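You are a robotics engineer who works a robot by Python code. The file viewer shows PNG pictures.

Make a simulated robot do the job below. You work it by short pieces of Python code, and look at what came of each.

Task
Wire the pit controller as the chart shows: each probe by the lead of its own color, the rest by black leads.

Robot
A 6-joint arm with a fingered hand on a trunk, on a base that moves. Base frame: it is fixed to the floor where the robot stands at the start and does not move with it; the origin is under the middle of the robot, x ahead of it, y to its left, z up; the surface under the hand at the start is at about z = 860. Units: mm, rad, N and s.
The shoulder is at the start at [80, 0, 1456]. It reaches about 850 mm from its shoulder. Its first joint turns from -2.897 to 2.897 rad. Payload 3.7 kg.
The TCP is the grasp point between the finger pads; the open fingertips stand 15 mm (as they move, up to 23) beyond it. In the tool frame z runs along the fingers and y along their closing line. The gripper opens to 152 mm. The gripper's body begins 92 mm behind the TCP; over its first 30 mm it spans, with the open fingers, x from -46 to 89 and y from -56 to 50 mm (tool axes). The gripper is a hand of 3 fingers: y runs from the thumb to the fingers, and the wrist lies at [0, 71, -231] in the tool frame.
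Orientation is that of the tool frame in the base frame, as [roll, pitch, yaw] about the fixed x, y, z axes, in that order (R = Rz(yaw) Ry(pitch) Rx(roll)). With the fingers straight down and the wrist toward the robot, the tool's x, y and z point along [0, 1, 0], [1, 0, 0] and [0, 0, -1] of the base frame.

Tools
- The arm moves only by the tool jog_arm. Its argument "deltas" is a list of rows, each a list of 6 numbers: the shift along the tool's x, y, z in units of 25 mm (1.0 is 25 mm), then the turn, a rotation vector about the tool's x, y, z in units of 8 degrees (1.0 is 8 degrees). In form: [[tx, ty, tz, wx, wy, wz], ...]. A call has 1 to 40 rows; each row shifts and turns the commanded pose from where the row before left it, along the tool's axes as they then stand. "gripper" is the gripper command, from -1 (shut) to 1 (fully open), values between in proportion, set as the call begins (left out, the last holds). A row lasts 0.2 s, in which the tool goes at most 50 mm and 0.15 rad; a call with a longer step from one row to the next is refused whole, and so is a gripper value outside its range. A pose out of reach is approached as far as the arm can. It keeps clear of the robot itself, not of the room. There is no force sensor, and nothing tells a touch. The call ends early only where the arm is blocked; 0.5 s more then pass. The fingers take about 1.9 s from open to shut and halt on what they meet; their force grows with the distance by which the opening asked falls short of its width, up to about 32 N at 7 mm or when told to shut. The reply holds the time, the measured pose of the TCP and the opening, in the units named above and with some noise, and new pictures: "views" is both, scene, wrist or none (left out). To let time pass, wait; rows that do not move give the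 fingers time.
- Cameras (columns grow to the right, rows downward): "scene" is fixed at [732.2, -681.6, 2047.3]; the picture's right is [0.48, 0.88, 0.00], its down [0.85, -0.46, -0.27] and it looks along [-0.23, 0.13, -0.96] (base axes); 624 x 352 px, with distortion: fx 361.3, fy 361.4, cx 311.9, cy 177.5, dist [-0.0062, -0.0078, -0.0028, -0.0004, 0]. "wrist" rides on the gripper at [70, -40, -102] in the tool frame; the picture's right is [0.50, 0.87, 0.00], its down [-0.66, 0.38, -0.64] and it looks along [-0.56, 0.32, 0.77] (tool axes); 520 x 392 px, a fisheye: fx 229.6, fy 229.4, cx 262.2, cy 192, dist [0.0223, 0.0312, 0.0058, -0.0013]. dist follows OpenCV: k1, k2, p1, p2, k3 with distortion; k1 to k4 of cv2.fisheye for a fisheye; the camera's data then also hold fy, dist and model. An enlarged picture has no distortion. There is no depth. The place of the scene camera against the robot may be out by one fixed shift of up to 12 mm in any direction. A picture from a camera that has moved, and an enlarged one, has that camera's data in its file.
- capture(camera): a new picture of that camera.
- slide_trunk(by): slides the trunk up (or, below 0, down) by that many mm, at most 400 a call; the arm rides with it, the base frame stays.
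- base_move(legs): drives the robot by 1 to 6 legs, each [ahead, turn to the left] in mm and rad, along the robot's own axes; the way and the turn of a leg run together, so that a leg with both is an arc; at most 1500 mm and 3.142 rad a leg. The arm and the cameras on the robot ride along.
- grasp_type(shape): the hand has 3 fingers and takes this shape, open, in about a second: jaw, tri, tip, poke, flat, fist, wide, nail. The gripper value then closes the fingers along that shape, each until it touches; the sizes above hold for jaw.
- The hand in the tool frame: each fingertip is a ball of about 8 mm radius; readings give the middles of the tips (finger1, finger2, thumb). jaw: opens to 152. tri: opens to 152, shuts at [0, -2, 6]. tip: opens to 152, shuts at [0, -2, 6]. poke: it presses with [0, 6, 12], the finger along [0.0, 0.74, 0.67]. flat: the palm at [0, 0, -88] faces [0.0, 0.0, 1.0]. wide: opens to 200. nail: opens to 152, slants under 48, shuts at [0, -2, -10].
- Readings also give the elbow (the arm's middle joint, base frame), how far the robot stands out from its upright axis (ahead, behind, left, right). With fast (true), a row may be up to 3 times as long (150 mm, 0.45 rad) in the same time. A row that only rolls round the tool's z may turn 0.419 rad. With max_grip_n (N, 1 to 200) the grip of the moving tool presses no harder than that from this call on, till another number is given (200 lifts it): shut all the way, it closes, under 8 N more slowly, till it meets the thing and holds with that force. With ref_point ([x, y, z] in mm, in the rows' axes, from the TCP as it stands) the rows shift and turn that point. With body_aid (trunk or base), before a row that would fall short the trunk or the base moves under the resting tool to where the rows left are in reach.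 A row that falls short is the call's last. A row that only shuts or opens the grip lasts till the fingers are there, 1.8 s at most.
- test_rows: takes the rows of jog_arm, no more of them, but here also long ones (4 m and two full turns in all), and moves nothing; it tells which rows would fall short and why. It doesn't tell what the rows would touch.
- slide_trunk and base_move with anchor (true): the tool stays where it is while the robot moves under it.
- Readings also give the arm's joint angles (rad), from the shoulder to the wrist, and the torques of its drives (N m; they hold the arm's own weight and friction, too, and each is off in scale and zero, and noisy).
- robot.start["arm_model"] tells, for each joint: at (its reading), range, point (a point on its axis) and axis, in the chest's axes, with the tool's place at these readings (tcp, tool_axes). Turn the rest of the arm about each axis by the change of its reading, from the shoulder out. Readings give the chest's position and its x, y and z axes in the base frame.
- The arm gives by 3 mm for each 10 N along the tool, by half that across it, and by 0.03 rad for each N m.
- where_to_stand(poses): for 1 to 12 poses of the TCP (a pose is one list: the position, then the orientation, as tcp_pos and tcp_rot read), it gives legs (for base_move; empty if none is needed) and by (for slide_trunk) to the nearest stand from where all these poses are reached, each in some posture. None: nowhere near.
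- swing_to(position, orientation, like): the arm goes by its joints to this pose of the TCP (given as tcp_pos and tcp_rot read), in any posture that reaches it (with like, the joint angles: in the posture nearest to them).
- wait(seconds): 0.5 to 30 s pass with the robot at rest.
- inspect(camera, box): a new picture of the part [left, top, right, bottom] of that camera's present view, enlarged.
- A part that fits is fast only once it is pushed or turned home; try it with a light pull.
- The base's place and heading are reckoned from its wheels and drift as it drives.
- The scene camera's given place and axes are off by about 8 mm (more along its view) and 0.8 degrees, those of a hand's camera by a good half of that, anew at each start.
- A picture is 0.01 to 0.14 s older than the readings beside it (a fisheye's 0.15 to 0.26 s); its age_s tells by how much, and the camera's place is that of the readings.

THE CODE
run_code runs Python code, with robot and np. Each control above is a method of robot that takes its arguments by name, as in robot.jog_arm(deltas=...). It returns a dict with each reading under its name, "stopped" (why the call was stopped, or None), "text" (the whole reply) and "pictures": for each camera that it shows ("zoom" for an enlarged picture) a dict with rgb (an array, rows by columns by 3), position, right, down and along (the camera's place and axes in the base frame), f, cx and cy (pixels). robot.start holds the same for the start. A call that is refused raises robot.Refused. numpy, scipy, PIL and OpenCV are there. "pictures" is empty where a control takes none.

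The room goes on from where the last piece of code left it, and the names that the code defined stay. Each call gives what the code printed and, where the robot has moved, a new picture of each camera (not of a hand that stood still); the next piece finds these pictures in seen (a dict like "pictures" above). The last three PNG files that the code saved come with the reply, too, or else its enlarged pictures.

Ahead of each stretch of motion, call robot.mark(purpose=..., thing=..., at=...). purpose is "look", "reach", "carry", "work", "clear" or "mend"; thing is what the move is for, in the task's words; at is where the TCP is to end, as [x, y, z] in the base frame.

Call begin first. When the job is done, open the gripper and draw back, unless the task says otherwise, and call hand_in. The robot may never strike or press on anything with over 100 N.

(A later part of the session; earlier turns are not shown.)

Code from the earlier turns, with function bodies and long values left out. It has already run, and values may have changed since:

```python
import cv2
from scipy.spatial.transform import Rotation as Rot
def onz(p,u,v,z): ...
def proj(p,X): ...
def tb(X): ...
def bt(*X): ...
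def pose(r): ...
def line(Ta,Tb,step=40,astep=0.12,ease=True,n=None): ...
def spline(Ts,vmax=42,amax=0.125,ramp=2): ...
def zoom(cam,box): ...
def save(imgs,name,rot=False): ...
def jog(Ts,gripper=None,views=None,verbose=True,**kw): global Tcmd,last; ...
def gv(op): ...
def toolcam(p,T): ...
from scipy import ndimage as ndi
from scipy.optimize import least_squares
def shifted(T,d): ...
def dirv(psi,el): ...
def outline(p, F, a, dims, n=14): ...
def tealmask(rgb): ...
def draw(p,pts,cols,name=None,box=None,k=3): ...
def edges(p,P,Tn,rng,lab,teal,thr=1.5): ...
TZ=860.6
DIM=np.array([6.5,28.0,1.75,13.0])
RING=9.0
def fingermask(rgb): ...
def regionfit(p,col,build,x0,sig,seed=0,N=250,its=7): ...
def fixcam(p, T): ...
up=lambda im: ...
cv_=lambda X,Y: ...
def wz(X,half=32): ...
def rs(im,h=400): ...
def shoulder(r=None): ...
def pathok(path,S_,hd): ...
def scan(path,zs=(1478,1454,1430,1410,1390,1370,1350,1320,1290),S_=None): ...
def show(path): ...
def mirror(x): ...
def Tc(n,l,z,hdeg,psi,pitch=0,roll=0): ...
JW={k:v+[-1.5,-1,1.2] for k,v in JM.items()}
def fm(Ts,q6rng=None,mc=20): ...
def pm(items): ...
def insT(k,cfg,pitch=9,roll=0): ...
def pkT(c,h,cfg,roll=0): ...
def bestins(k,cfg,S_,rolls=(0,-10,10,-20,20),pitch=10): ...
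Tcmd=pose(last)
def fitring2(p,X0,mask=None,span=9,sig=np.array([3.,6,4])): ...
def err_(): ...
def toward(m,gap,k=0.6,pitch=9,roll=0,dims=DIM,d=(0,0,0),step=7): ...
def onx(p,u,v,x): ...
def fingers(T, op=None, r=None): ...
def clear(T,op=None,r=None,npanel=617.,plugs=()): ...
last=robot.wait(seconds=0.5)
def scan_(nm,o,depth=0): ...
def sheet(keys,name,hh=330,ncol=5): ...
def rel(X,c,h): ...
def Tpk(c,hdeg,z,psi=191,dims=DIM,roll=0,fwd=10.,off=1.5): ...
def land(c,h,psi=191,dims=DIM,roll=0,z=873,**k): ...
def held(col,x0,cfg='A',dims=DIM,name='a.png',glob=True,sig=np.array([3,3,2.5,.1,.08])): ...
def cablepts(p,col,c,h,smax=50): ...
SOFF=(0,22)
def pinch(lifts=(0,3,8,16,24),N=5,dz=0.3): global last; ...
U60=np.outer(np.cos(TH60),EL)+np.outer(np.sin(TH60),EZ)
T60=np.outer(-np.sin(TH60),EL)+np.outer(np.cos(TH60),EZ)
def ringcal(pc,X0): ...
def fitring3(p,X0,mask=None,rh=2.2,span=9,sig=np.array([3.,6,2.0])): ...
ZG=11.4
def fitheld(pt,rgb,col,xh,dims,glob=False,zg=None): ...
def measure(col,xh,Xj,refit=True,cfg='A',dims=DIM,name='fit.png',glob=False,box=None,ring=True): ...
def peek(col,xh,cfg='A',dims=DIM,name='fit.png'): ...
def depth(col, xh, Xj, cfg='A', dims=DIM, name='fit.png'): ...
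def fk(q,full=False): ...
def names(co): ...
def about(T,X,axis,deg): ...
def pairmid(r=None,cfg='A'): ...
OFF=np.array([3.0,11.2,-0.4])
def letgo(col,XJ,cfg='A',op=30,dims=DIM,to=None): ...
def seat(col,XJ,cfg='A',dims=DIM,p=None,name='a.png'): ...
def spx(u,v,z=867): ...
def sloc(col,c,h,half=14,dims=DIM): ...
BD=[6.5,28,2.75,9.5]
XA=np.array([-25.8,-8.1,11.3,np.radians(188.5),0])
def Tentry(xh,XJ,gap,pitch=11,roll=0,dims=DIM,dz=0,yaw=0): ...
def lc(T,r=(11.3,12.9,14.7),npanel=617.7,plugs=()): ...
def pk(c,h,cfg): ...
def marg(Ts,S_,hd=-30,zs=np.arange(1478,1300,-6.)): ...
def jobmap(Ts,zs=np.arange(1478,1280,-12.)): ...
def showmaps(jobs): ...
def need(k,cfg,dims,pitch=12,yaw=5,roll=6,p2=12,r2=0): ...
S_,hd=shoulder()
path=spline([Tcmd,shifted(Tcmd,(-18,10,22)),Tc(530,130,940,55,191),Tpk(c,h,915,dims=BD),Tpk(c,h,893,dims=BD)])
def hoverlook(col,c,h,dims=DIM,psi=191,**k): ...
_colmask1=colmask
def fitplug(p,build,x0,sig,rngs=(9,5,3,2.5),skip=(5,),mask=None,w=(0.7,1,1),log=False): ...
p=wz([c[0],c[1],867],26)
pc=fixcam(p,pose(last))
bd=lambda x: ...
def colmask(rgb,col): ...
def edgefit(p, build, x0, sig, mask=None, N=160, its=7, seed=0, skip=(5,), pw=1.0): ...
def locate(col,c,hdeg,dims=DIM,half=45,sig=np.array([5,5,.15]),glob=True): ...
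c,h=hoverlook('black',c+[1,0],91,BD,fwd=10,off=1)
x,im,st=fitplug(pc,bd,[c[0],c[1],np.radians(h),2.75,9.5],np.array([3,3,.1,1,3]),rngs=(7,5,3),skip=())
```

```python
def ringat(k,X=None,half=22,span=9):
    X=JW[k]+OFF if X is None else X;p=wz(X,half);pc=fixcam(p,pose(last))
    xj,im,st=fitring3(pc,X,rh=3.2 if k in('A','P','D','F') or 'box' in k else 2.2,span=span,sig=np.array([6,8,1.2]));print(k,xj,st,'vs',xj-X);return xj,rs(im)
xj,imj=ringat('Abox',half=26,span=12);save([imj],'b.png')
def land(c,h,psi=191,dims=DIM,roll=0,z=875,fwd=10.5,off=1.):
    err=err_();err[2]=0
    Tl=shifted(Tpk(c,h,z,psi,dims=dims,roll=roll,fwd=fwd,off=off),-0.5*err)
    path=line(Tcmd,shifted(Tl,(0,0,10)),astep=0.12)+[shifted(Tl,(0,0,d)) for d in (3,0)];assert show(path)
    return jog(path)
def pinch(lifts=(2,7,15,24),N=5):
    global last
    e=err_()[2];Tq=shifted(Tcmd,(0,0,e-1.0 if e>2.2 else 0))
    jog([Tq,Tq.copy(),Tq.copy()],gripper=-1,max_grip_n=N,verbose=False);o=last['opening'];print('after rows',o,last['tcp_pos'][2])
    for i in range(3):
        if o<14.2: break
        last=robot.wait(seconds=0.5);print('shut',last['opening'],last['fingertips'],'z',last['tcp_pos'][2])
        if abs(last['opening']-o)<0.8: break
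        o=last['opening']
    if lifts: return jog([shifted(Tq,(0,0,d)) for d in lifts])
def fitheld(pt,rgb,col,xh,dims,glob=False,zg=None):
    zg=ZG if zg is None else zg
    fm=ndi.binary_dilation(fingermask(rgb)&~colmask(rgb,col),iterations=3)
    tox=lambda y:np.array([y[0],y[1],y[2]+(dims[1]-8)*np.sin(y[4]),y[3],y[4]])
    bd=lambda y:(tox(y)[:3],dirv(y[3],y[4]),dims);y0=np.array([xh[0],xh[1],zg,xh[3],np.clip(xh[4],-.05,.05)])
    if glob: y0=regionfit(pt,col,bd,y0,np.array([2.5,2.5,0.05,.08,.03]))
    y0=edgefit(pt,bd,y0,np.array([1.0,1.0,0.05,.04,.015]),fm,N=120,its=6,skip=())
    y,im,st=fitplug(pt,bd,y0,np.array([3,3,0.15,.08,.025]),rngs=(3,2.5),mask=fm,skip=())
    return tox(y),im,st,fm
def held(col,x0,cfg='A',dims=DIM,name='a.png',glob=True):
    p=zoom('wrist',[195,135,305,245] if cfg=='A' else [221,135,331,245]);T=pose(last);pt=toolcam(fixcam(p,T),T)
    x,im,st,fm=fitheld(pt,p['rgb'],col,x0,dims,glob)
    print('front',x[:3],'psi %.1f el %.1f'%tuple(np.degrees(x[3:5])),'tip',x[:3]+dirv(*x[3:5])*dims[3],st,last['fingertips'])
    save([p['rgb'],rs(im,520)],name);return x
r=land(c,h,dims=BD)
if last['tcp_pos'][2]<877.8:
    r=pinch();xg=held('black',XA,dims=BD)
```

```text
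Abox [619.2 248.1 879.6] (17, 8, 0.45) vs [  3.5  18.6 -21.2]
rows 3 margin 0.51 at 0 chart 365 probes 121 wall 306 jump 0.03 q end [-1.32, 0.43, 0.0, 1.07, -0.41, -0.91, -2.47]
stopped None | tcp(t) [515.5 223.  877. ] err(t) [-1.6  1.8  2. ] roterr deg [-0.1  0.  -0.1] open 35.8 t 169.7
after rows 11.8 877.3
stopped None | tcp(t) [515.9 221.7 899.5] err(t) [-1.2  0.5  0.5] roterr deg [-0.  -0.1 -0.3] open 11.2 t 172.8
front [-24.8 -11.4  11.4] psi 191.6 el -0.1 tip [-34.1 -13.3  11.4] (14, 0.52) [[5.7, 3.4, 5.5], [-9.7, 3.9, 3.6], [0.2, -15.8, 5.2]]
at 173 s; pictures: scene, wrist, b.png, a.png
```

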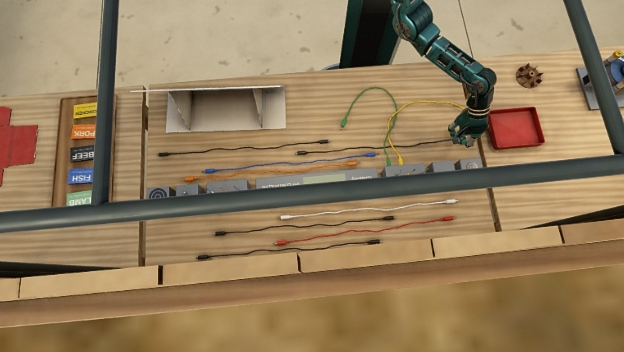

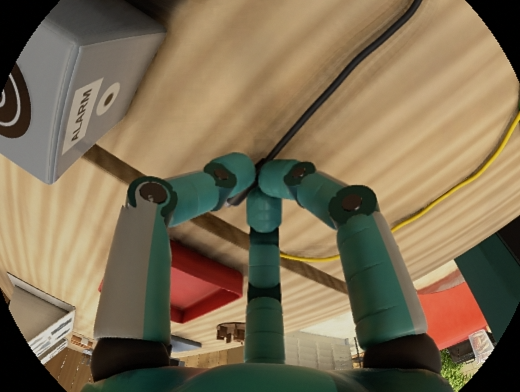

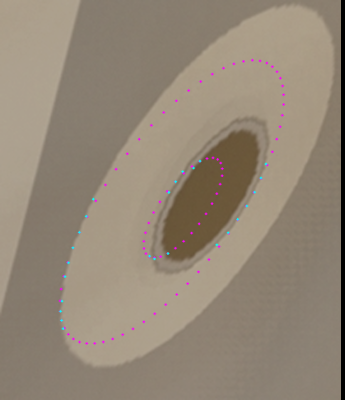

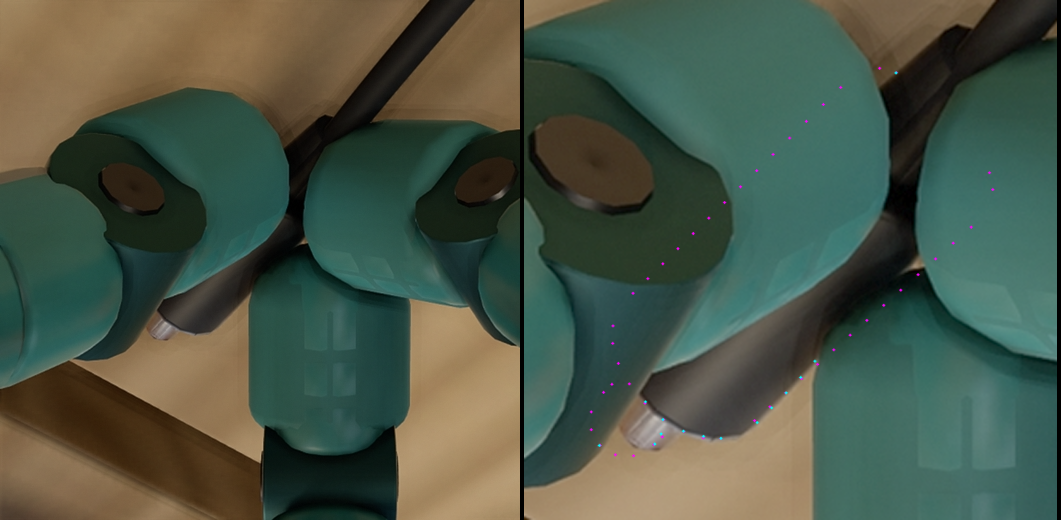

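```python
p=zoom('wrist',[215,160,275,220]);T=pose(last);pt=toolcam(fixcam(p,T),T);fm=ndi.binary_dilation(fingermask(p['rgb'])&~colmask(p['rgb'],'black'),iterations=3);ims=[p['rgb']]
for zg,el in((11.5,0.05),(13,0.2),(14,0.3)):
    tox=lambda y:np.array([y[0],y[1],y[2]+20*np.sin(y[4]),y[3],y[4]]);bd=lambda y:(tox(y)[:3],dirv(y[3],y[4]),BD)
    o=np.array(pt['position']);f0=o+(xg[:3]-o)*(zg+20*np.sin(el)-o[2])/(xg[2]-o[2])
    y0=edgefit(pt,bd,[f0[0],f0[1],zg,xg[3],el],np.array([1.5,1.5,.5,.08,.08]),fm,skip=(),pw=0.3)
    y,im,st=fitplug(pt,bd,y0,np.array([3,3,1,.1,.1]),rngs=(5,3,2.5),mask=fm,skip=());print(y[:3],np.degrees(y[3:]),st);ims.append(rs(im,520))
save(ims[:1]+ims[2:],'a.png');z2=zoom('scene',[440,120,493,150]);save([z2['rgb']],'b.png')
```

```text
[-25.2 -10.5  11.2] [184.9   2.9] (13, 0.37)
[-28.1  -9.2  13.4] [183.8   6.7] (15, 0.43)
[-30.7  -7.7  13.9] [179.2  16.7] (13, 0.29)
at 173 s; pictures: a.png, b.png
```

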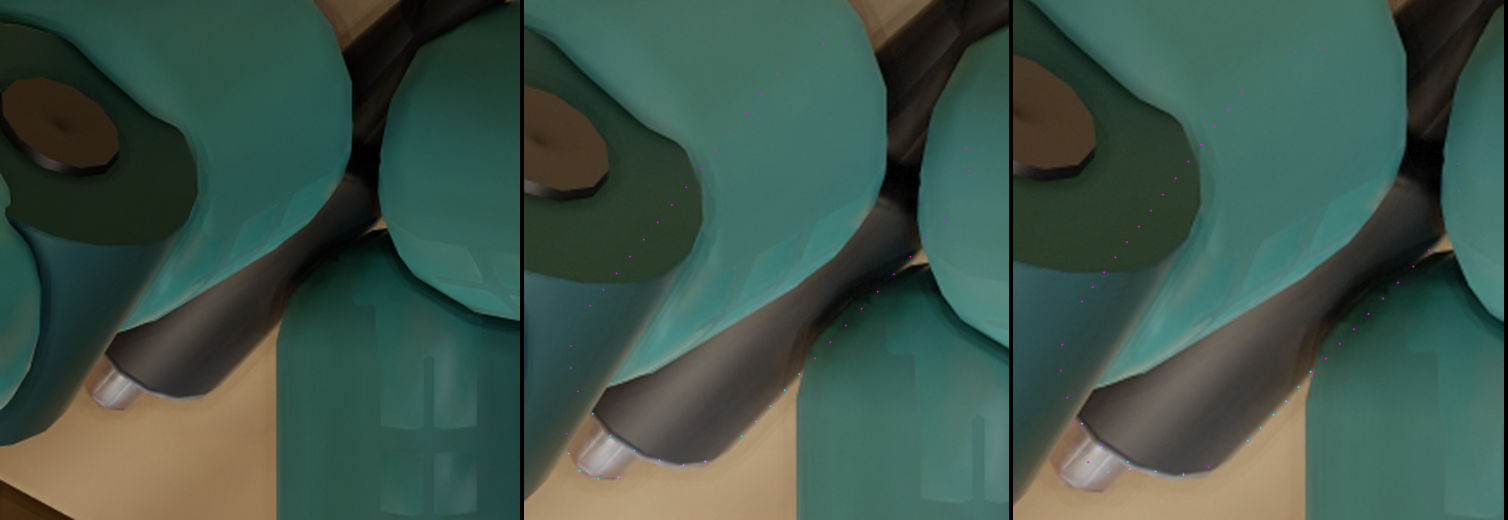

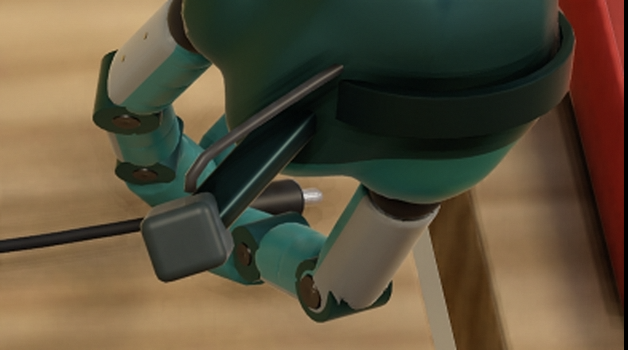

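```python
def fitring2(p,X0,mask=None,span=9,sig=np.array([5.,6,2])):
    rgb=p['rgb'];Lm=ndi.gaussian_filter(cv2.cvtColor(rgb,cv2.COLOR_RGB2LAB)[...,0].astype(float),1.5)
    bad=ndi.binary_dilation(ndi.binary_opening(tealmask(rgb),iterations=2),iterations=5)
    if mask is not None: bad=bad|mask
    H_,W_=Lm.shape;best=(-1e9,None);X0=np.array(X0,float);UU=np.r_[(RING-0.9)*U60,(RING+0.9)*U60,1.2*U60[::6],4.5*U60[::6]]
    for dn in np.arange(-span,span+.1,0.7):
        for dl in np.arange(-span,span+.1,0.7):
            uv=proj(p,bt(X0+[dn,dl,0])+UU);u=np.round(uv[:,0]).astype(int);v=np.round(uv[:,1]).astype(int);ok=(u>=0)&(u<W_)&(v>=0)&(v<H_);u=np.clip(u,0,W_-1);v=np.clip(v,0,H_-1)
            a=Lm[v,u];ok&=~bad[v,u];sc=np.clip(a[:60]-a[60:120],-25,25)[ok[:60]&ok[60:120]].sum()+np.clip(a[130:]-a[120:130],-30,30)[ok[120:130]&ok[130:]].sum()
            if sc>best[0]: best=(sc,X0+[dn,dl,0])
    x=best[1].copy()
    lab=cv2.cvtColor(rgb,cv2.COLOR_RGB2LAB).astype(float)*[0.7,.3,.3];lab=ndi.gaussian_filter(lab,(0.9,0.9,0))
    bd=lambda y:bt(y)+RING*U60
    for rng in (7,4,3):
        E,nr,g=edges(p,bd(x),T60,rng,lab,bad,thr=2)
        so=least_squares(lambda y:np.r_[((proj(p,bd(y))-E)*nr).sum(1)[g],0.8*(y-X0)/sig],x,loss='soft_l1',f_scale=0.2*rng);x=so.x
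    return x,None,None
xj,imj=ringat('Abox',half=30,span=14);save([imj],'b.png')
xg=np.array([-28.1,-9.2,15.7,np.radians(184),np.radians(6.7)])
way=[Tcmd,Tc(478,262,935,95,191),Tc(345,335,940,102,191),Tc(220,385,940,105,191)];path=spline(way,vmax=34);assert show(path)
robot.mark(purpose='carry',thing='black ALARM lead, left plug',at=[float(v) for v in Tentry(xg,xj,0,dims=BD)[:3,3]])
r=jog(path);print(last['fingertips'])
p=zoom('wrist',[215,160,275,220]);z=zoom('scene',[300,60,510,180]);save([p['rgb'],rs(z['rgb'],520)],'a.png')
```

```text
Abox [609.7 227.5 903.8] (34, 30, 0.75) vs [-6. -2.  3.]
rows 13 margin 0.47 at 1 chart 366 probes 129 wall 310 jump 0.07 q end [-2.09, 0.43, 0.0, 1.32, -0.6, -1.39, -2.1]
stopped None | tcp(t) [218.9 386.4 939.8] err(t) [-1.1  1.4 -0.2] roterr deg [-0.1  0.2 -0.1] open 11.2 t 176.0
[[5.7, 3.4, 5.5], [-9.7, 3.9, 3.6], [0.2, -15.8, 5.2]]
at 176 s; pictures: scene, wrist, b.png, a.png
```

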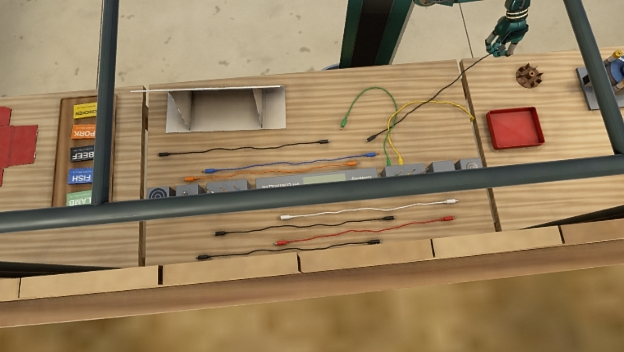

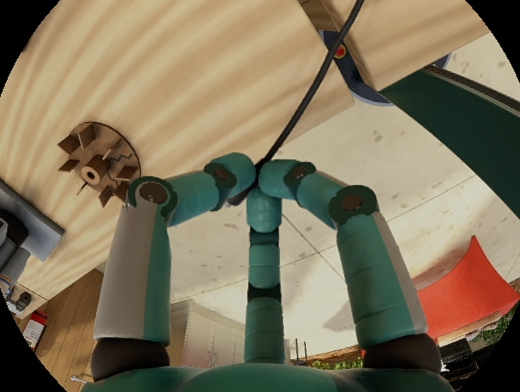

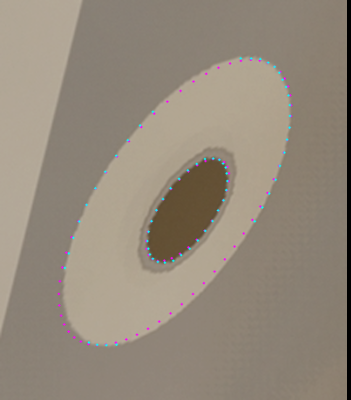

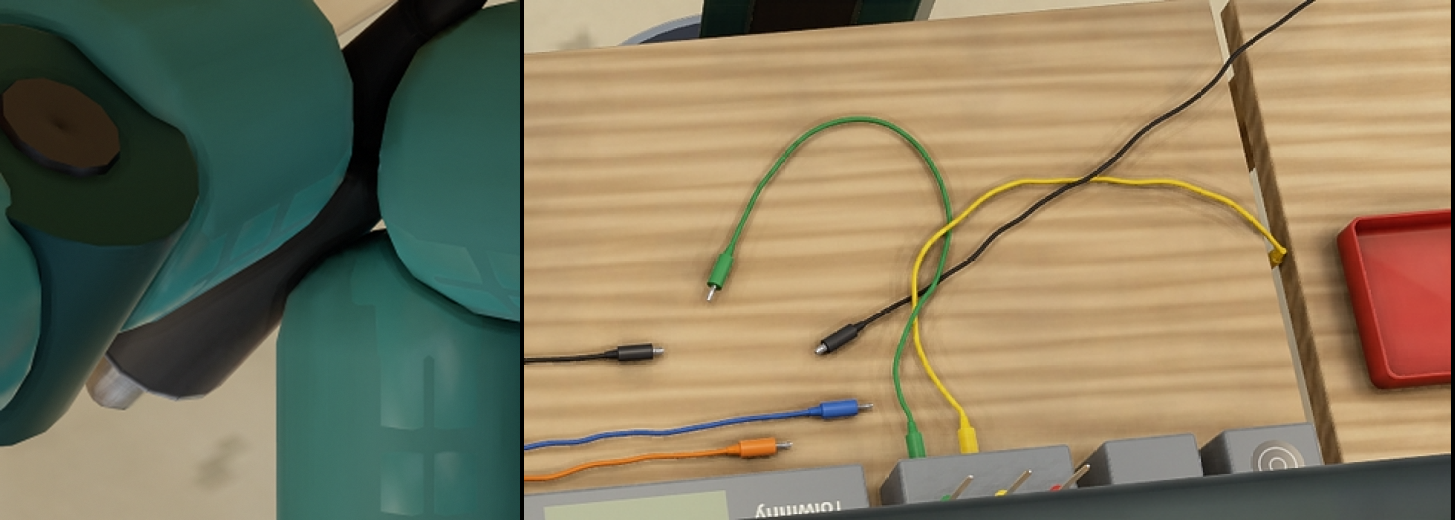

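```python
XJ=np.array([612,229,901.5]);RO,PI,YW=16,6,3
def rnow(): return np.linalg.norm(np.array(last['fingertips'])[:,:2],axis=1)
for pi_,yw in((4,0),(6,3),(8,5)): print(pi_,yw,lc(Tentry(xg,XJ,-5.5,pi_,RO,BD,yaw=yw),r=rnow(),npanel=XJ[0]))
Te=Tentry(xg,XJ,13,PI,RO,BD,yaw=YW)
way=[Tcmd,Tc(335,330,985,72,191),Tc(470,255,975,32,191,5,6),shifted(Te,(-22,4,22)),Te]
path=spline(way,vmax=38);assert show(path);print(min(clear(T,13,npanel=612)[0] for T in path))
r=jog(path);ZG=13.4
m=measure('black',xg,XJ,dims=BD)
```

```text
4 0 [ 3.3 34.6]
6 3 [ 5.1 32.7]
8 5 [ 6.7 31.1]
rows 19 margin 0.22 at 13 chart 389 probes 151 wall 317 jump 0.14 q end [-1.29, 0.64, 0.0, 0.85, -0.48, -1.57, -0.85]
23.7
stopped None | tcp(t) [558.  233.4 909.6] err(t) [ 0.2  1.7 -1. ] roterr deg [-0.  -0.3 -0.1] open 0.0 t 180.3
front [-27.9  -8.5  14.4] psi 184.2 el 2.8 tip [-37.3  -9.2  14.8] (0, 0)
jack [610.7 228.4 898.8] (8, 0, 0.01) tip-jack [-12.2   2.3   3.8] plug yaw -0.2 pitch 10.6
at 181 s; pictures: scene, wrist, fit.png
```

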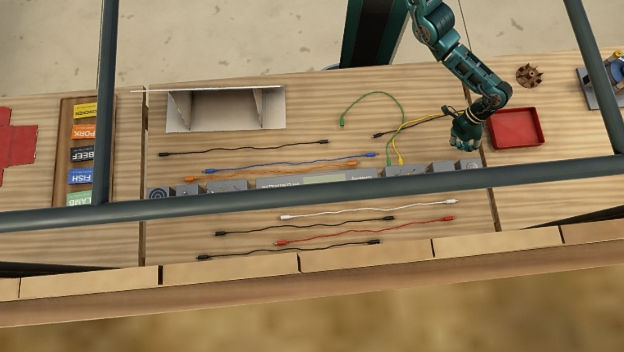

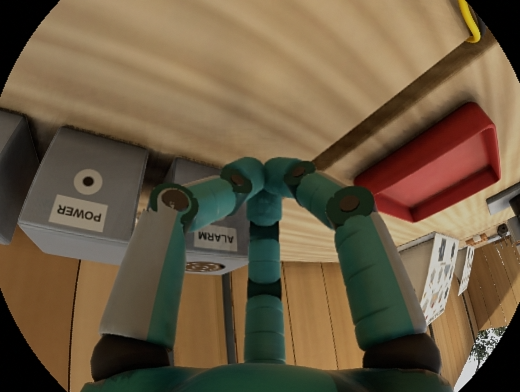

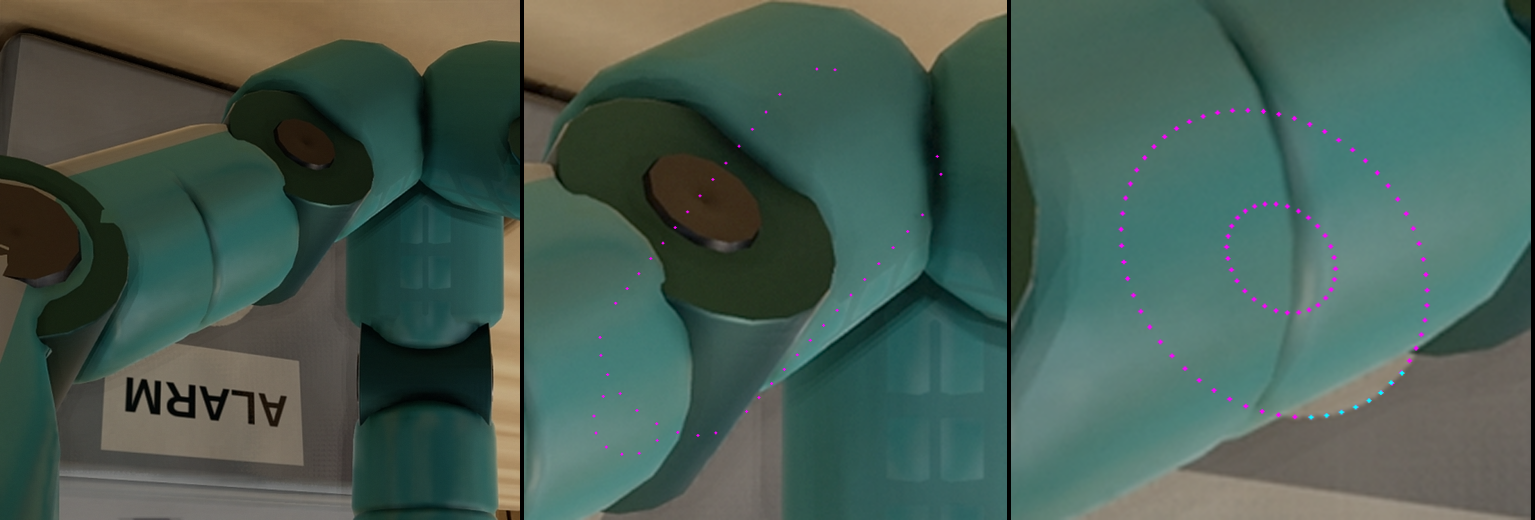

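```python
z=zoom('scene',[325,70,520,180]);save([rs(z['rgb'],600)],'a.png');z=zoom('wrist',[360,0,520,160]);z2=zoom('scene',[430,90,500,130]);save([z['rgb'],rs(z2['rgb'],520)],'b.png')
```

```text
at 184 s; pictures: a.png, b.png
```

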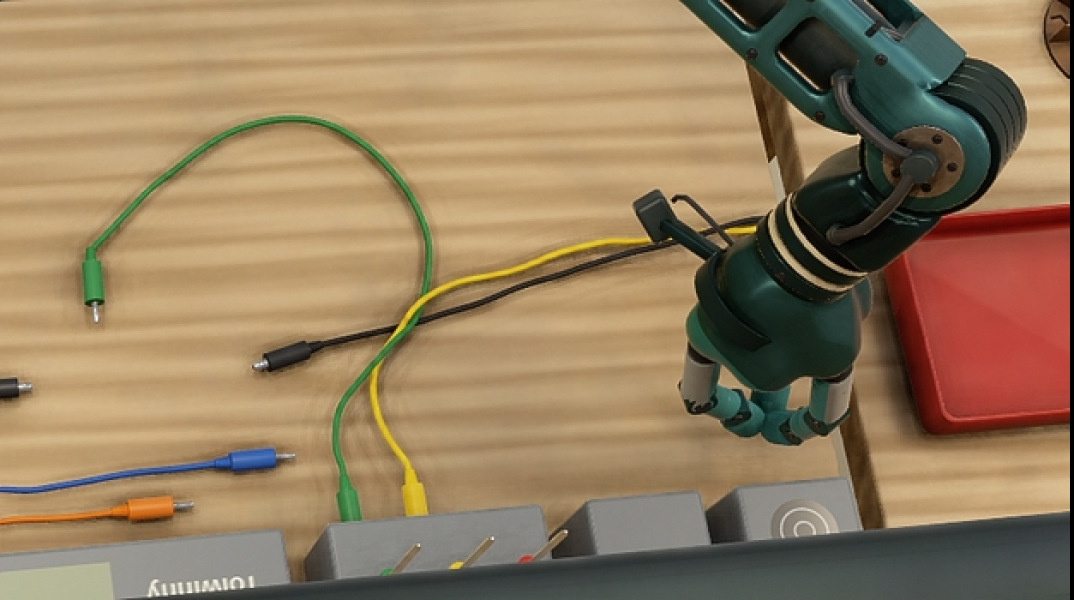

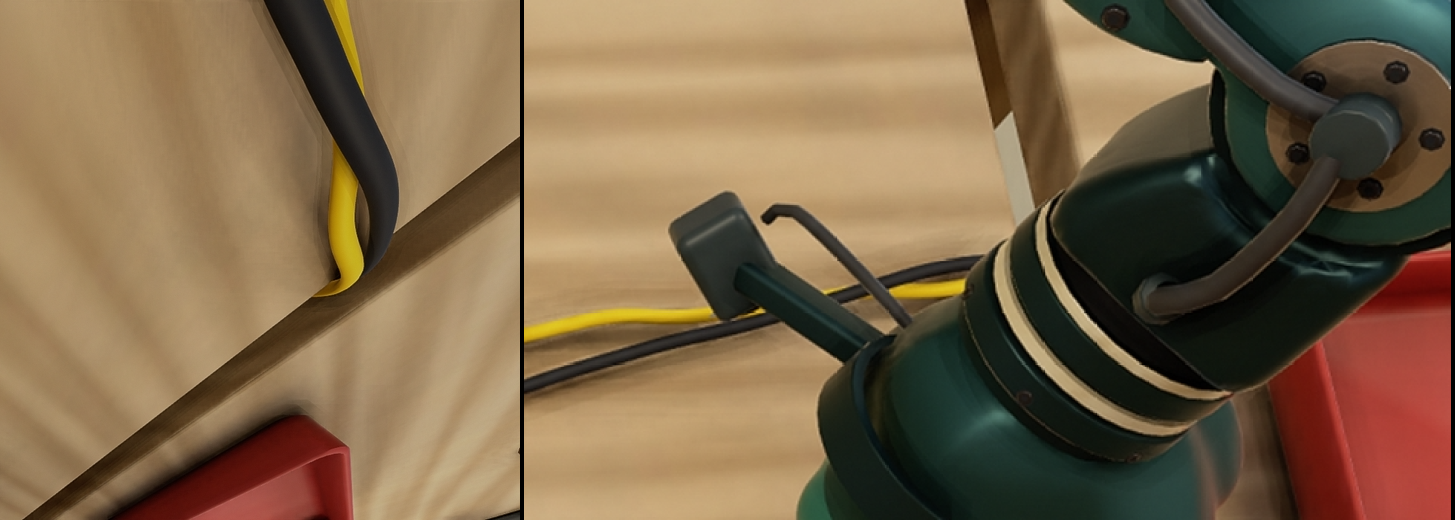

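```python
a_=sloc('black',spx(377,135),-72,dims=BD);gR=sloc('green',spx(342,122),-5)
zs_=zoom('scene',[385,100,475,151]);zw=zoom('wrist',[380,0,520,140]);zwc=fixcam(zw,pose(last));save([a_[2],gR[2]],'b.png');save([rs(zs_['rgb'],520),zw['rgb']],'a.png')
print(zs_['rgb'].shape,shoulder())
```

```text
black scene centre [484.6 -42. ] heading -75.4 (24, 0.33) (region [484.9 -42.7] -76.3 )
green scene centre [ 421.4 -162.2] heading -1.8 (34, 0.37) (region [ 422.3 -162.2] -2.7 )
(350, 624, 3) (array([ 125.4,  -82.4, 1453.3]), np.float64(-33.61529308192497))
at 184 s; pictures: b.png, a.png
```

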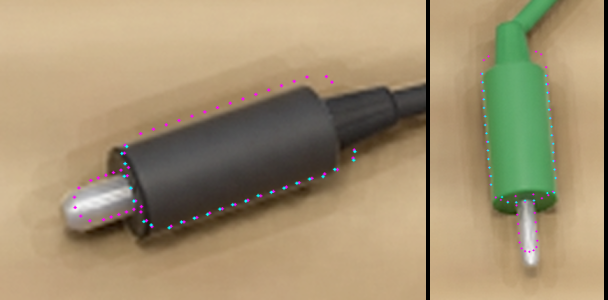

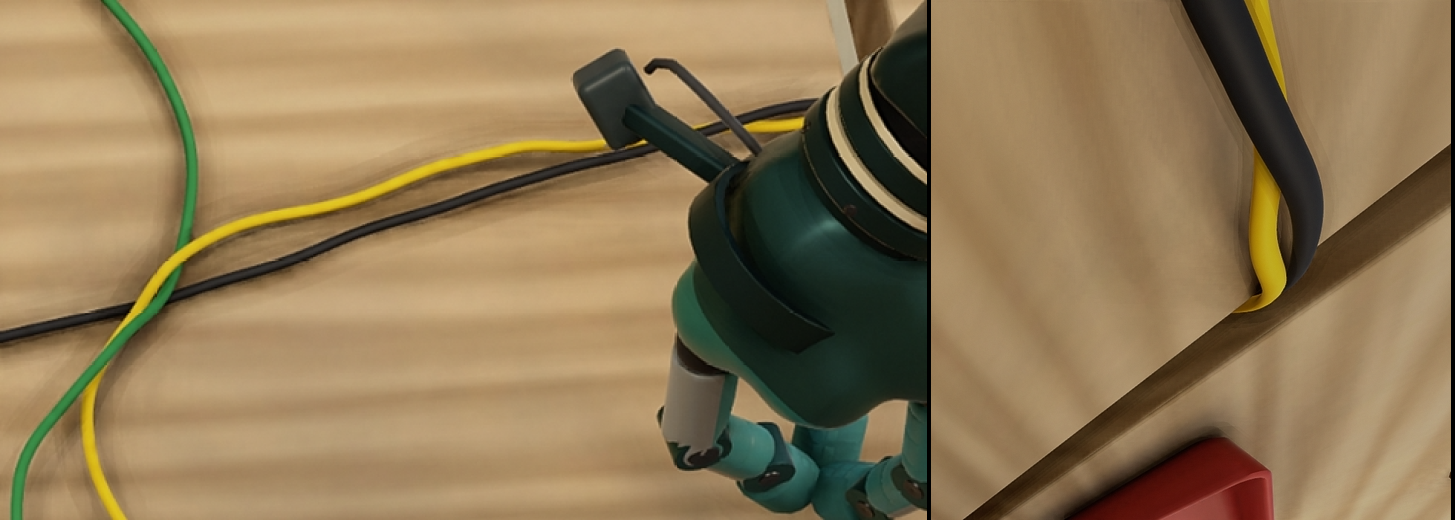

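```python
k_=624/927
for uv in((700,132),(760,110),(800,103)): print('black',tb(onz(zs_,uv[0]*k_,uv[1]*k_,870))[:2]+SOFF+np.array([-7,1]))
for uv in((280,0),(345,130),(372,200),(370,260)): print('wrist black',[np.round(tb(onz(zwc,*uv,z))[:2]).tolist() for z in(864,870,876)])
print('edge',tb(onz(zwc,250,360,TZ)),tb(onz(zwc,480,180,TZ)))
P=np.array([424,272.]);path=spline([Tcmd,shifted(Tcmd,(-30,3,18)),Tc(460,260,925,70,180),Tc(P[0],P[1],902,92,180)]);assert show(path)
robot.mark(purpose='mend',thing='black ALARM lead, fallen plug',at=[float(v) for v in bt(P[0],P[1],878)])
r=jog(path,gripper=gv(30),max_grip_n=7)
z4=zoom('wrist',[180,90,360,270]);c4=fixcam(z4,pose(last));save([z4['rgb']],'a.png')
```

```text
black [419.6 237.3]
black [413.2 259.8]
black [411.8 274.3]
wrist black [[423.0, 215.0], [425.0, 212.0], [428.0, 209.0]]
wrist black [[415.0, 246.0], [418.0, 242.0], [421.0, 237.0]]
wrist black [[410.0, 269.0], [414.0, 263.0], [417.0, 257.0]]
wrist black [[409.0, 287.0], [413.0, 280.0], [417.0, 273.0]]
edge [434.3 294.8 860.6] [390.1 291.7 860.6]
rows 16 margin 0.28 at 1 chart 387 probes 159 wall 328 jump 0.15 q end [-1.58, 0.37, 0.0, 1.28, -0.59, -1.26, -2.11]
stopped None | tcp(t) [424.1 273.9 903. ] err(t) [0.1 1.9 1. ] roterr deg [ 0.1 -0.2  0.2] open 29.4 t 187.2
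at 187 s; pictures: scene, wrist, a.png
```

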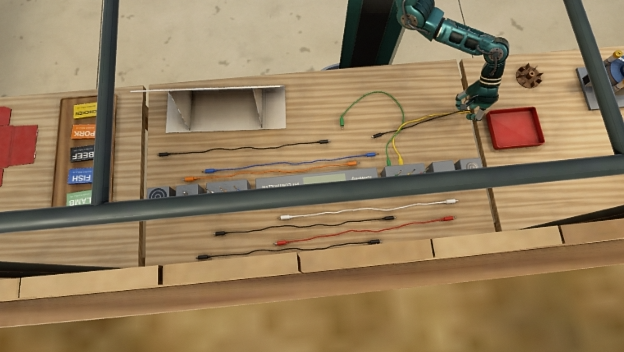

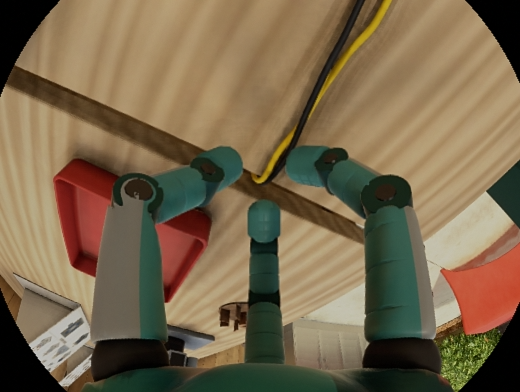

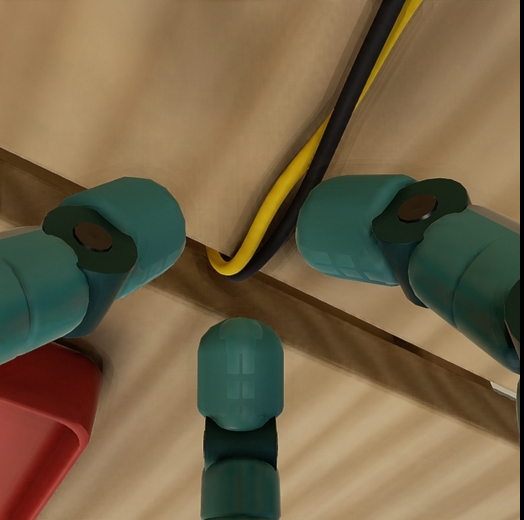

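```python
pts=np.array([tb(onz(c4,*uv,869)) for uv in((392,5),(355,80),(330,140),(305,190),(270,245))]);print(pts)
print('yellow',[np.round(tb(onz(c4,*uv,865))[:2],1).tolist() for uv in((300,165),(270,205),(240,260))])
P=(pts[2]*0.6+pts[3]*0.4)[:2];d=pts[3]-pts[1];hc=np.degrees(np.arctan2(d[1],d[0]));print(P,hc)
Tl=Tc(P[0]+0.5,P[1]-1,875.3,min(hc,100),180);path=line(Tcmd,shifted(Tl,(0,0,13)),step=15)+[shifted(Tl,(0,0,4)),Tl];assert show(path)
r=jog(path)
jog([Tcmd.copy()]*3,gripper=-1,max_grip_n=7);last=robot.wait(seconds=0.5);print(last['opening'],last['fingertips'])
z5=zoom('wrist',[200,110,330,240]);save([z5['rgb']],'a.png')
```

```text
[[424.9 216.4 869. ]
 [421.5 232.4 869. ]
 [417.3 246.7 869. ]
 [414.3 260.7 869. ]
 [412.3 279.3 869. ]]
yellow [[418.0, 257.2], [417.9, 270.9], [414.9, 290.4]]
[416.1 252.3] 104.11539906010958
rows 4 margin 0.74 at 1 chart 370 probes 214 wall 408 jump 0.08 q end [-1.55, 0.28, 0.0, 1.31, -0.53, -1.12, -2.23]
stopped None | tcp(t) [416.1 254.1 876.2] err(t) [-0.6  2.9  0.9] roterr deg [ 0.1 -0.1 -0.2] open 29.3 t 188.5
stopped None | tcp(t) [415.3 252.8 877.3] err(t) [-1.3  1.5  2. ] roterr deg [ 0.2 -0.1 -0.2] open 0.0 t 190.4
0.0 [[4.7, 2.9, 6.7], [-6.6, 4.7, 7.1], [0.0, -7.7, 6.5]]
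at 191 s; pictures: scene, wrist, a.png
```

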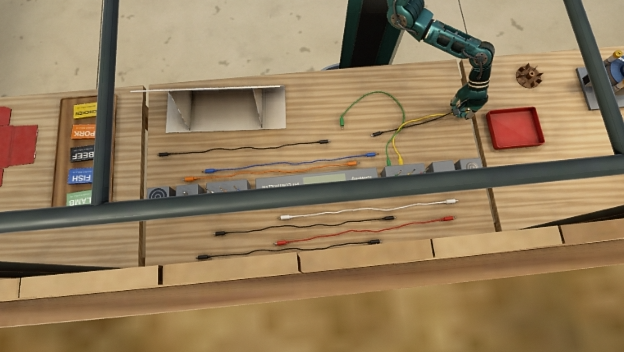

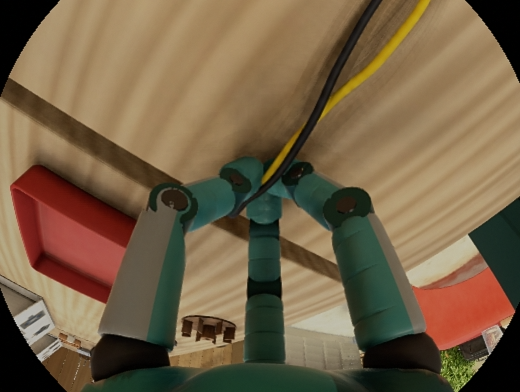

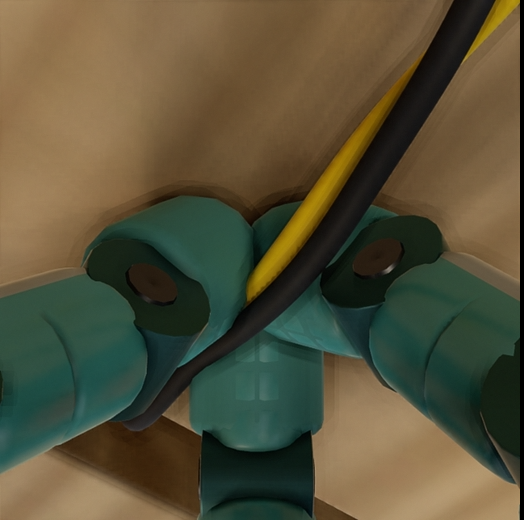

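```python
way=[Tcmd,Tc(416,250,905,100,180),Tc(418,238,965,98,180),Tc(422,212,1025,95,180),Tc(426,180,1080,92,180)]
path=spline(way,vmax=16);assert show(path)
robot.mark(purpose='mend',thing='black and yellow plugs in the gap',at=[float(v) for v in way[-1][:3,3]])
r=jog(path)
z=zoom('scene',[340,60,520,170]);save([rs(z['rgb'],600)],'a.png');pw=robot.capture(camera='wrist')['pictures']['wrist'];save([rs(pw['rgb'],700)],'b.png')
```

```text
rows 16 margin 0.17 at 15 chart 366 probes 210 wall 409 jump 0.06 q end [-1.43, 0.33, 0.0, 2.06, -0.5, -1.84, -2.61]
stopped None | tcp(t) [ 424.4  180.3 1080.2] err(t) [-1.6  0.3  0.2] roterr deg [ 0. -0. -0.] open 0.0 t 195.1
at 196 s; pictures: scene, wrist, a.png, b.png
```

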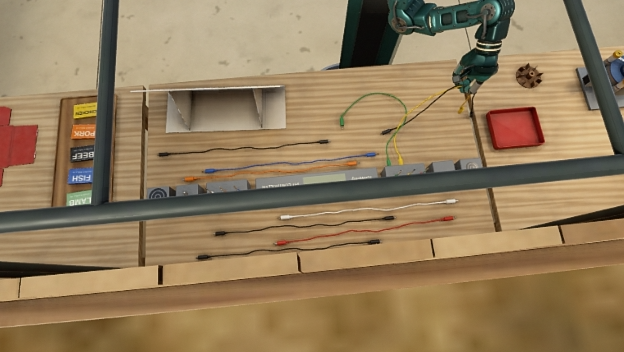

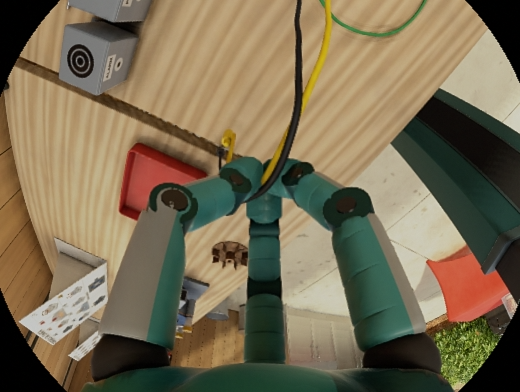

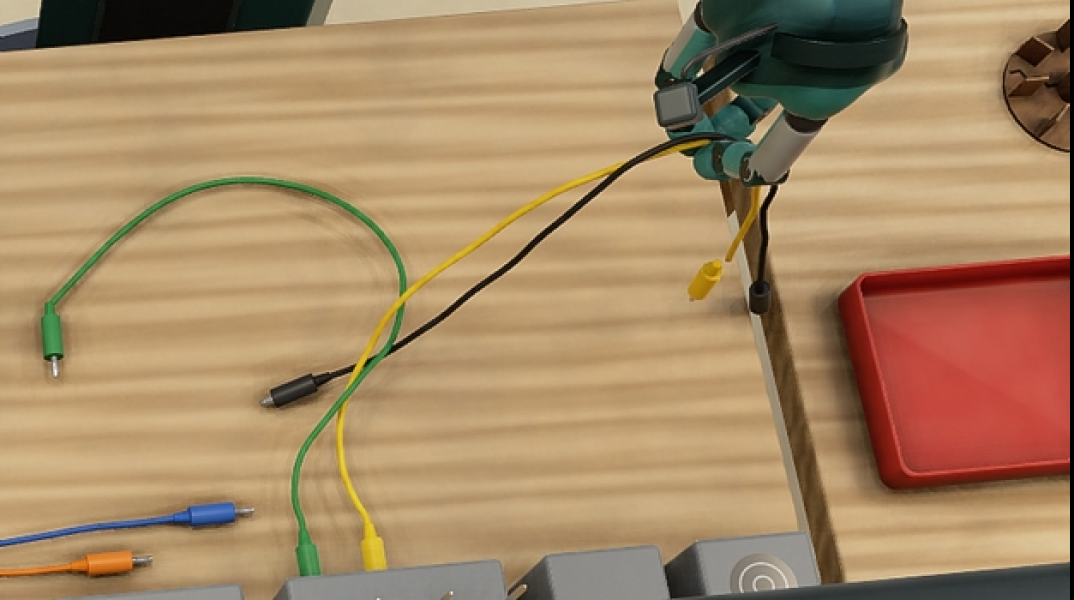

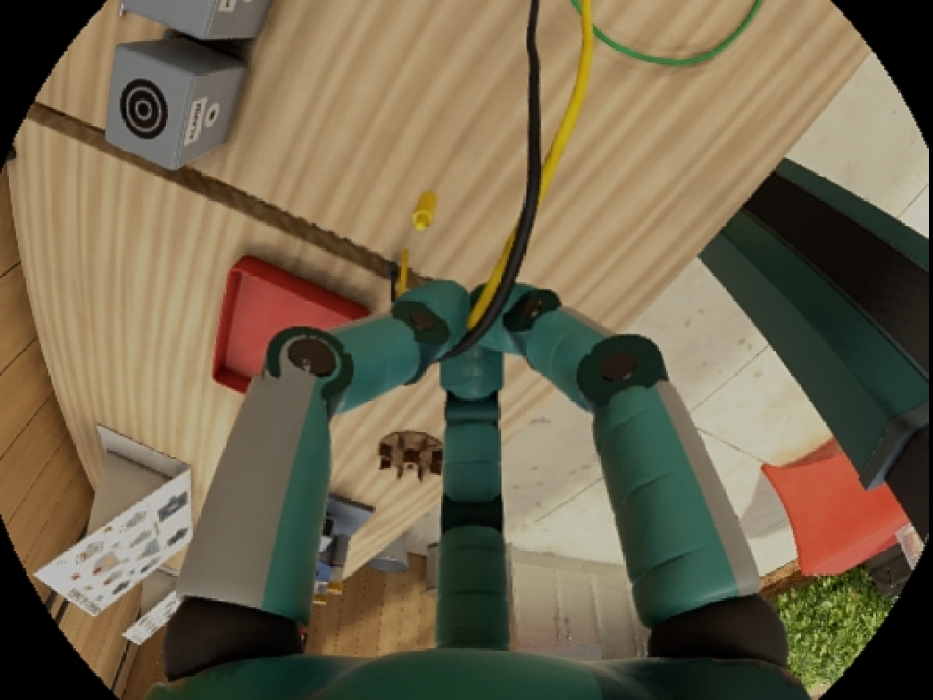

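```python
way=[Tcmd,Tc(432,178,1112,92,180),Tc(440,160,1125,92,180)]
path=spline(way,vmax=12);assert show(path)
r=jog(path);last=robot.wait(seconds=1.0)
z=zoom('scene',[340,50,520,170]);save([rs(z['rgb'],600)],'a.png');zw=zoom('wrist',[150,60,330,240]);save([zw['rgb']],'b.png');zwc=fixcam(zw,pose(last))
```

```text
rows 7 margin 0.05 at 6 chart 367 probes 235 wall 395 jump 0.03 q end [-1.36, 0.41, 0.0, 2.15, -0.49, -1.96, -2.73]
stopped None | tcp(t) [ 440.2  162.8 1125. ] err(t) [0.2 2.8 0. ] roterr deg [ 0.1 -0.  -0. ] open 0.0 t 201.1
at 203 s; pictures: scene, wrist, a.png, b.png
```

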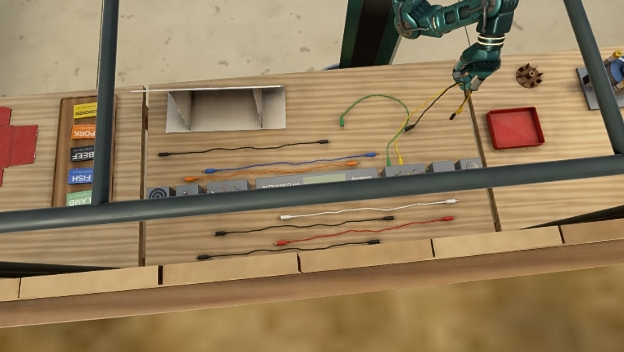

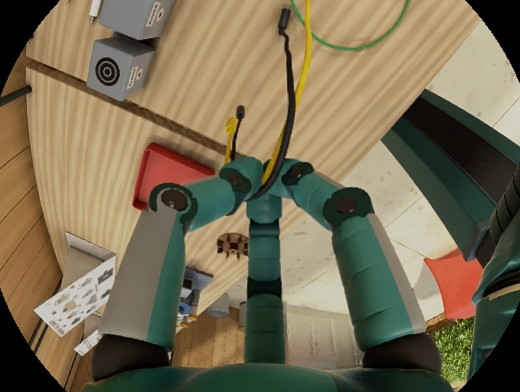

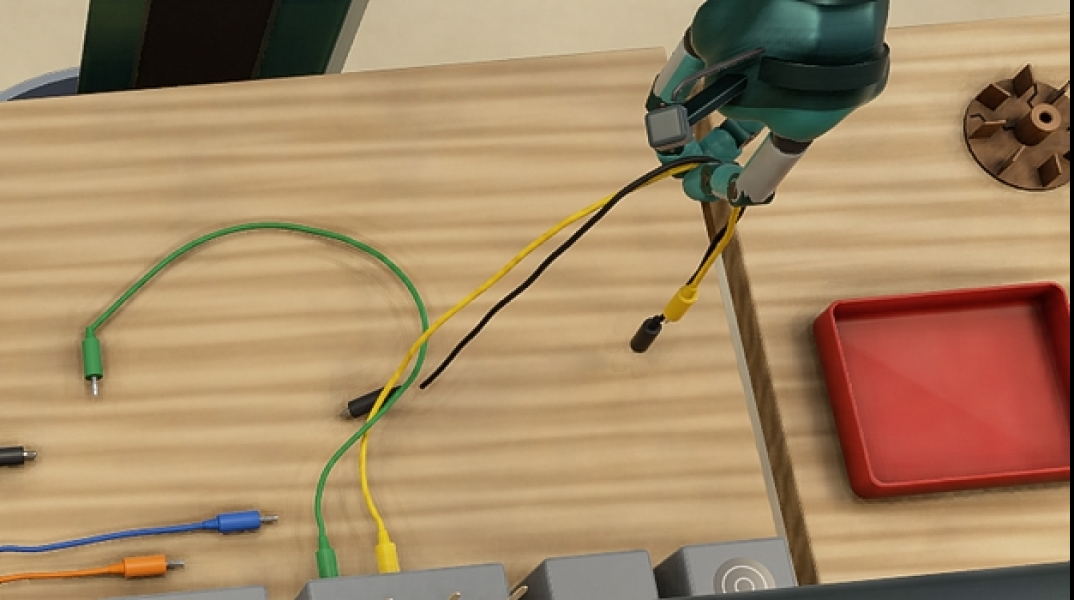

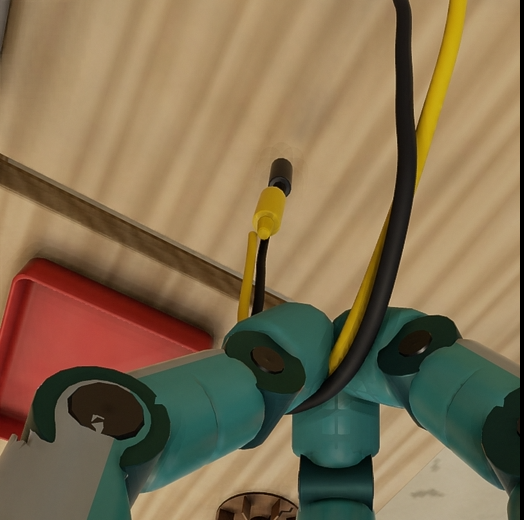

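```python
way=[Tcmd,Tc(405,138,1078,92,180),Tc(355,114,1005,90,180),Tc(310,96,935,88,180),Tc(288,88,884,88,180)]
path=spline(way,vmax=18);assert show(path)
r=jog(path)
z=zoom('scene',[330,50,510,170]);save([rs(z['rgb'],600)],'a.png')
```

```text
rows 19 margin 0.05 at 0 chart 292 probes 240 wall 398 jump 0.06 q end [-1.67, -0.3, -0.0, 1.99, -0.63, -1.38, -2.0]
stopped None | tcp(t) [286.9  89.6 885.4] err(t) [-1.1  1.6  1.4] roterr deg [-0.2 -0.2  0.2] open 0.0 t 211.1
at 211 s; pictures: scene, wrist, a.png
```

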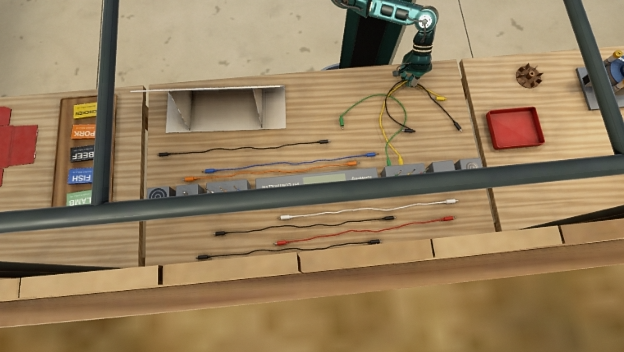

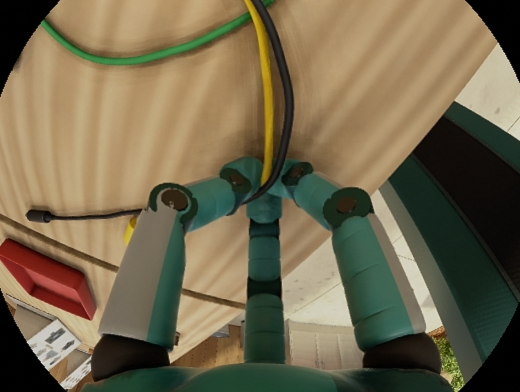

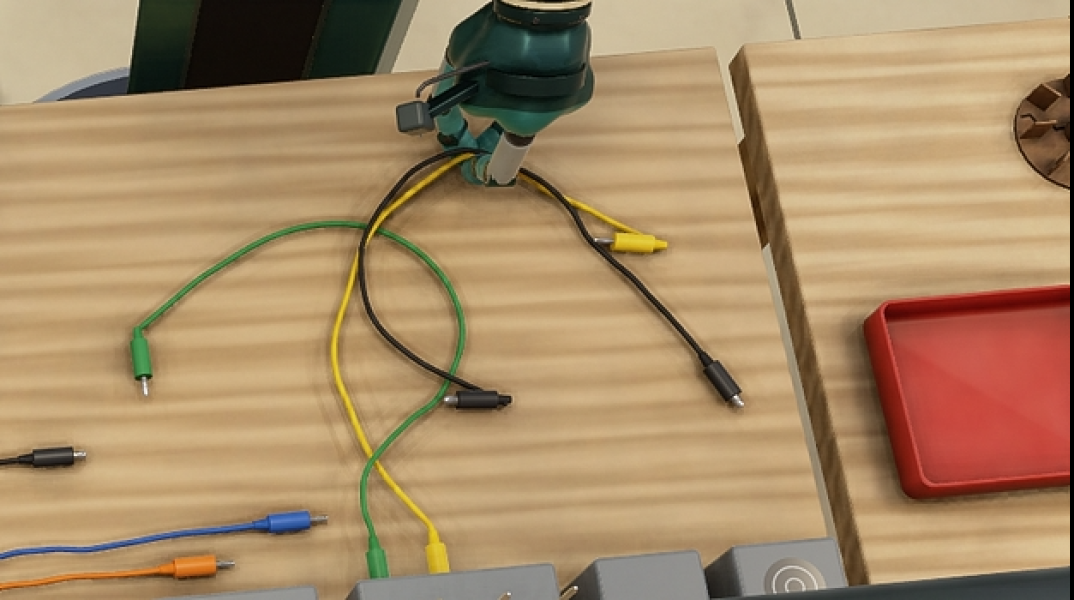

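```python
Tq=shifted(Tcmd,(0,0,-6));robot.mark(purpose='clear',thing='black and yellow cables',at=[float(v) for v in shifted(Tq,(0,0,35))[:3,3]])
jog([Tq,Tq.copy()],gripper=gv(36),max_grip_n=3.5)
b2=sloc('black',spx(457,126),38,dims=BD);c,h=b2[0]+[-6,1],b2[1]
path=spline([Tcmd,shifted(Tcmd,(3,3,30)),Tc(390,175,925,60,185),Tpk(c,h,908,dims=BD),Tpk(c,h,893,dims=BD)]);assert show(path)
robot.mark(purpose='reach',thing='black ALARM lead, left plug',at=[float(v) for v in Tpk(c,h,875,dims=BD)[:3,3]])
r=jog(path);ZG=11.4
c,h=hoverlook('black',c,h,BD,fwd=11.5,off=1)
```

```text
stopped None | tcp(t) [287.3  89.6 877.7] err(t) [-0.7  1.6 -0.3] roterr deg [-0.1 -0.2  0.2] open 35.0 t 212.2
black scene centre [474.7 246.2] heading 26.1 (37, 0.58) (region [474.  246.6] 26.6 )
rows 11 margin 0.31 at 7 chart 291 probes 233 wall 397 jump 0.21 q end [-1.52, 0.62, 0.0, 0.8, -0.67, -1.63, -1.26]
stopped None | tcp(t) [455.8 245.9 893.3] err(t) [0.1 0.2 0.3] roterr deg [-0.1 -0.1 -0. ] open 37.2 t 215.1
black centre [466.5 245.8] heading 31.0 (44, 0.42) (region [465.8 246.5] 33.5 )
cable [(-12, 1.1), (-18, 1.4), (-24, 1.7), (-30, 2.0), (-36, 2.0)] tips [[-21.8, 12.5], [23.3, 21.3], [8.3, -22.2]]
at 215 s; pictures: scene, wrist, a.png
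```

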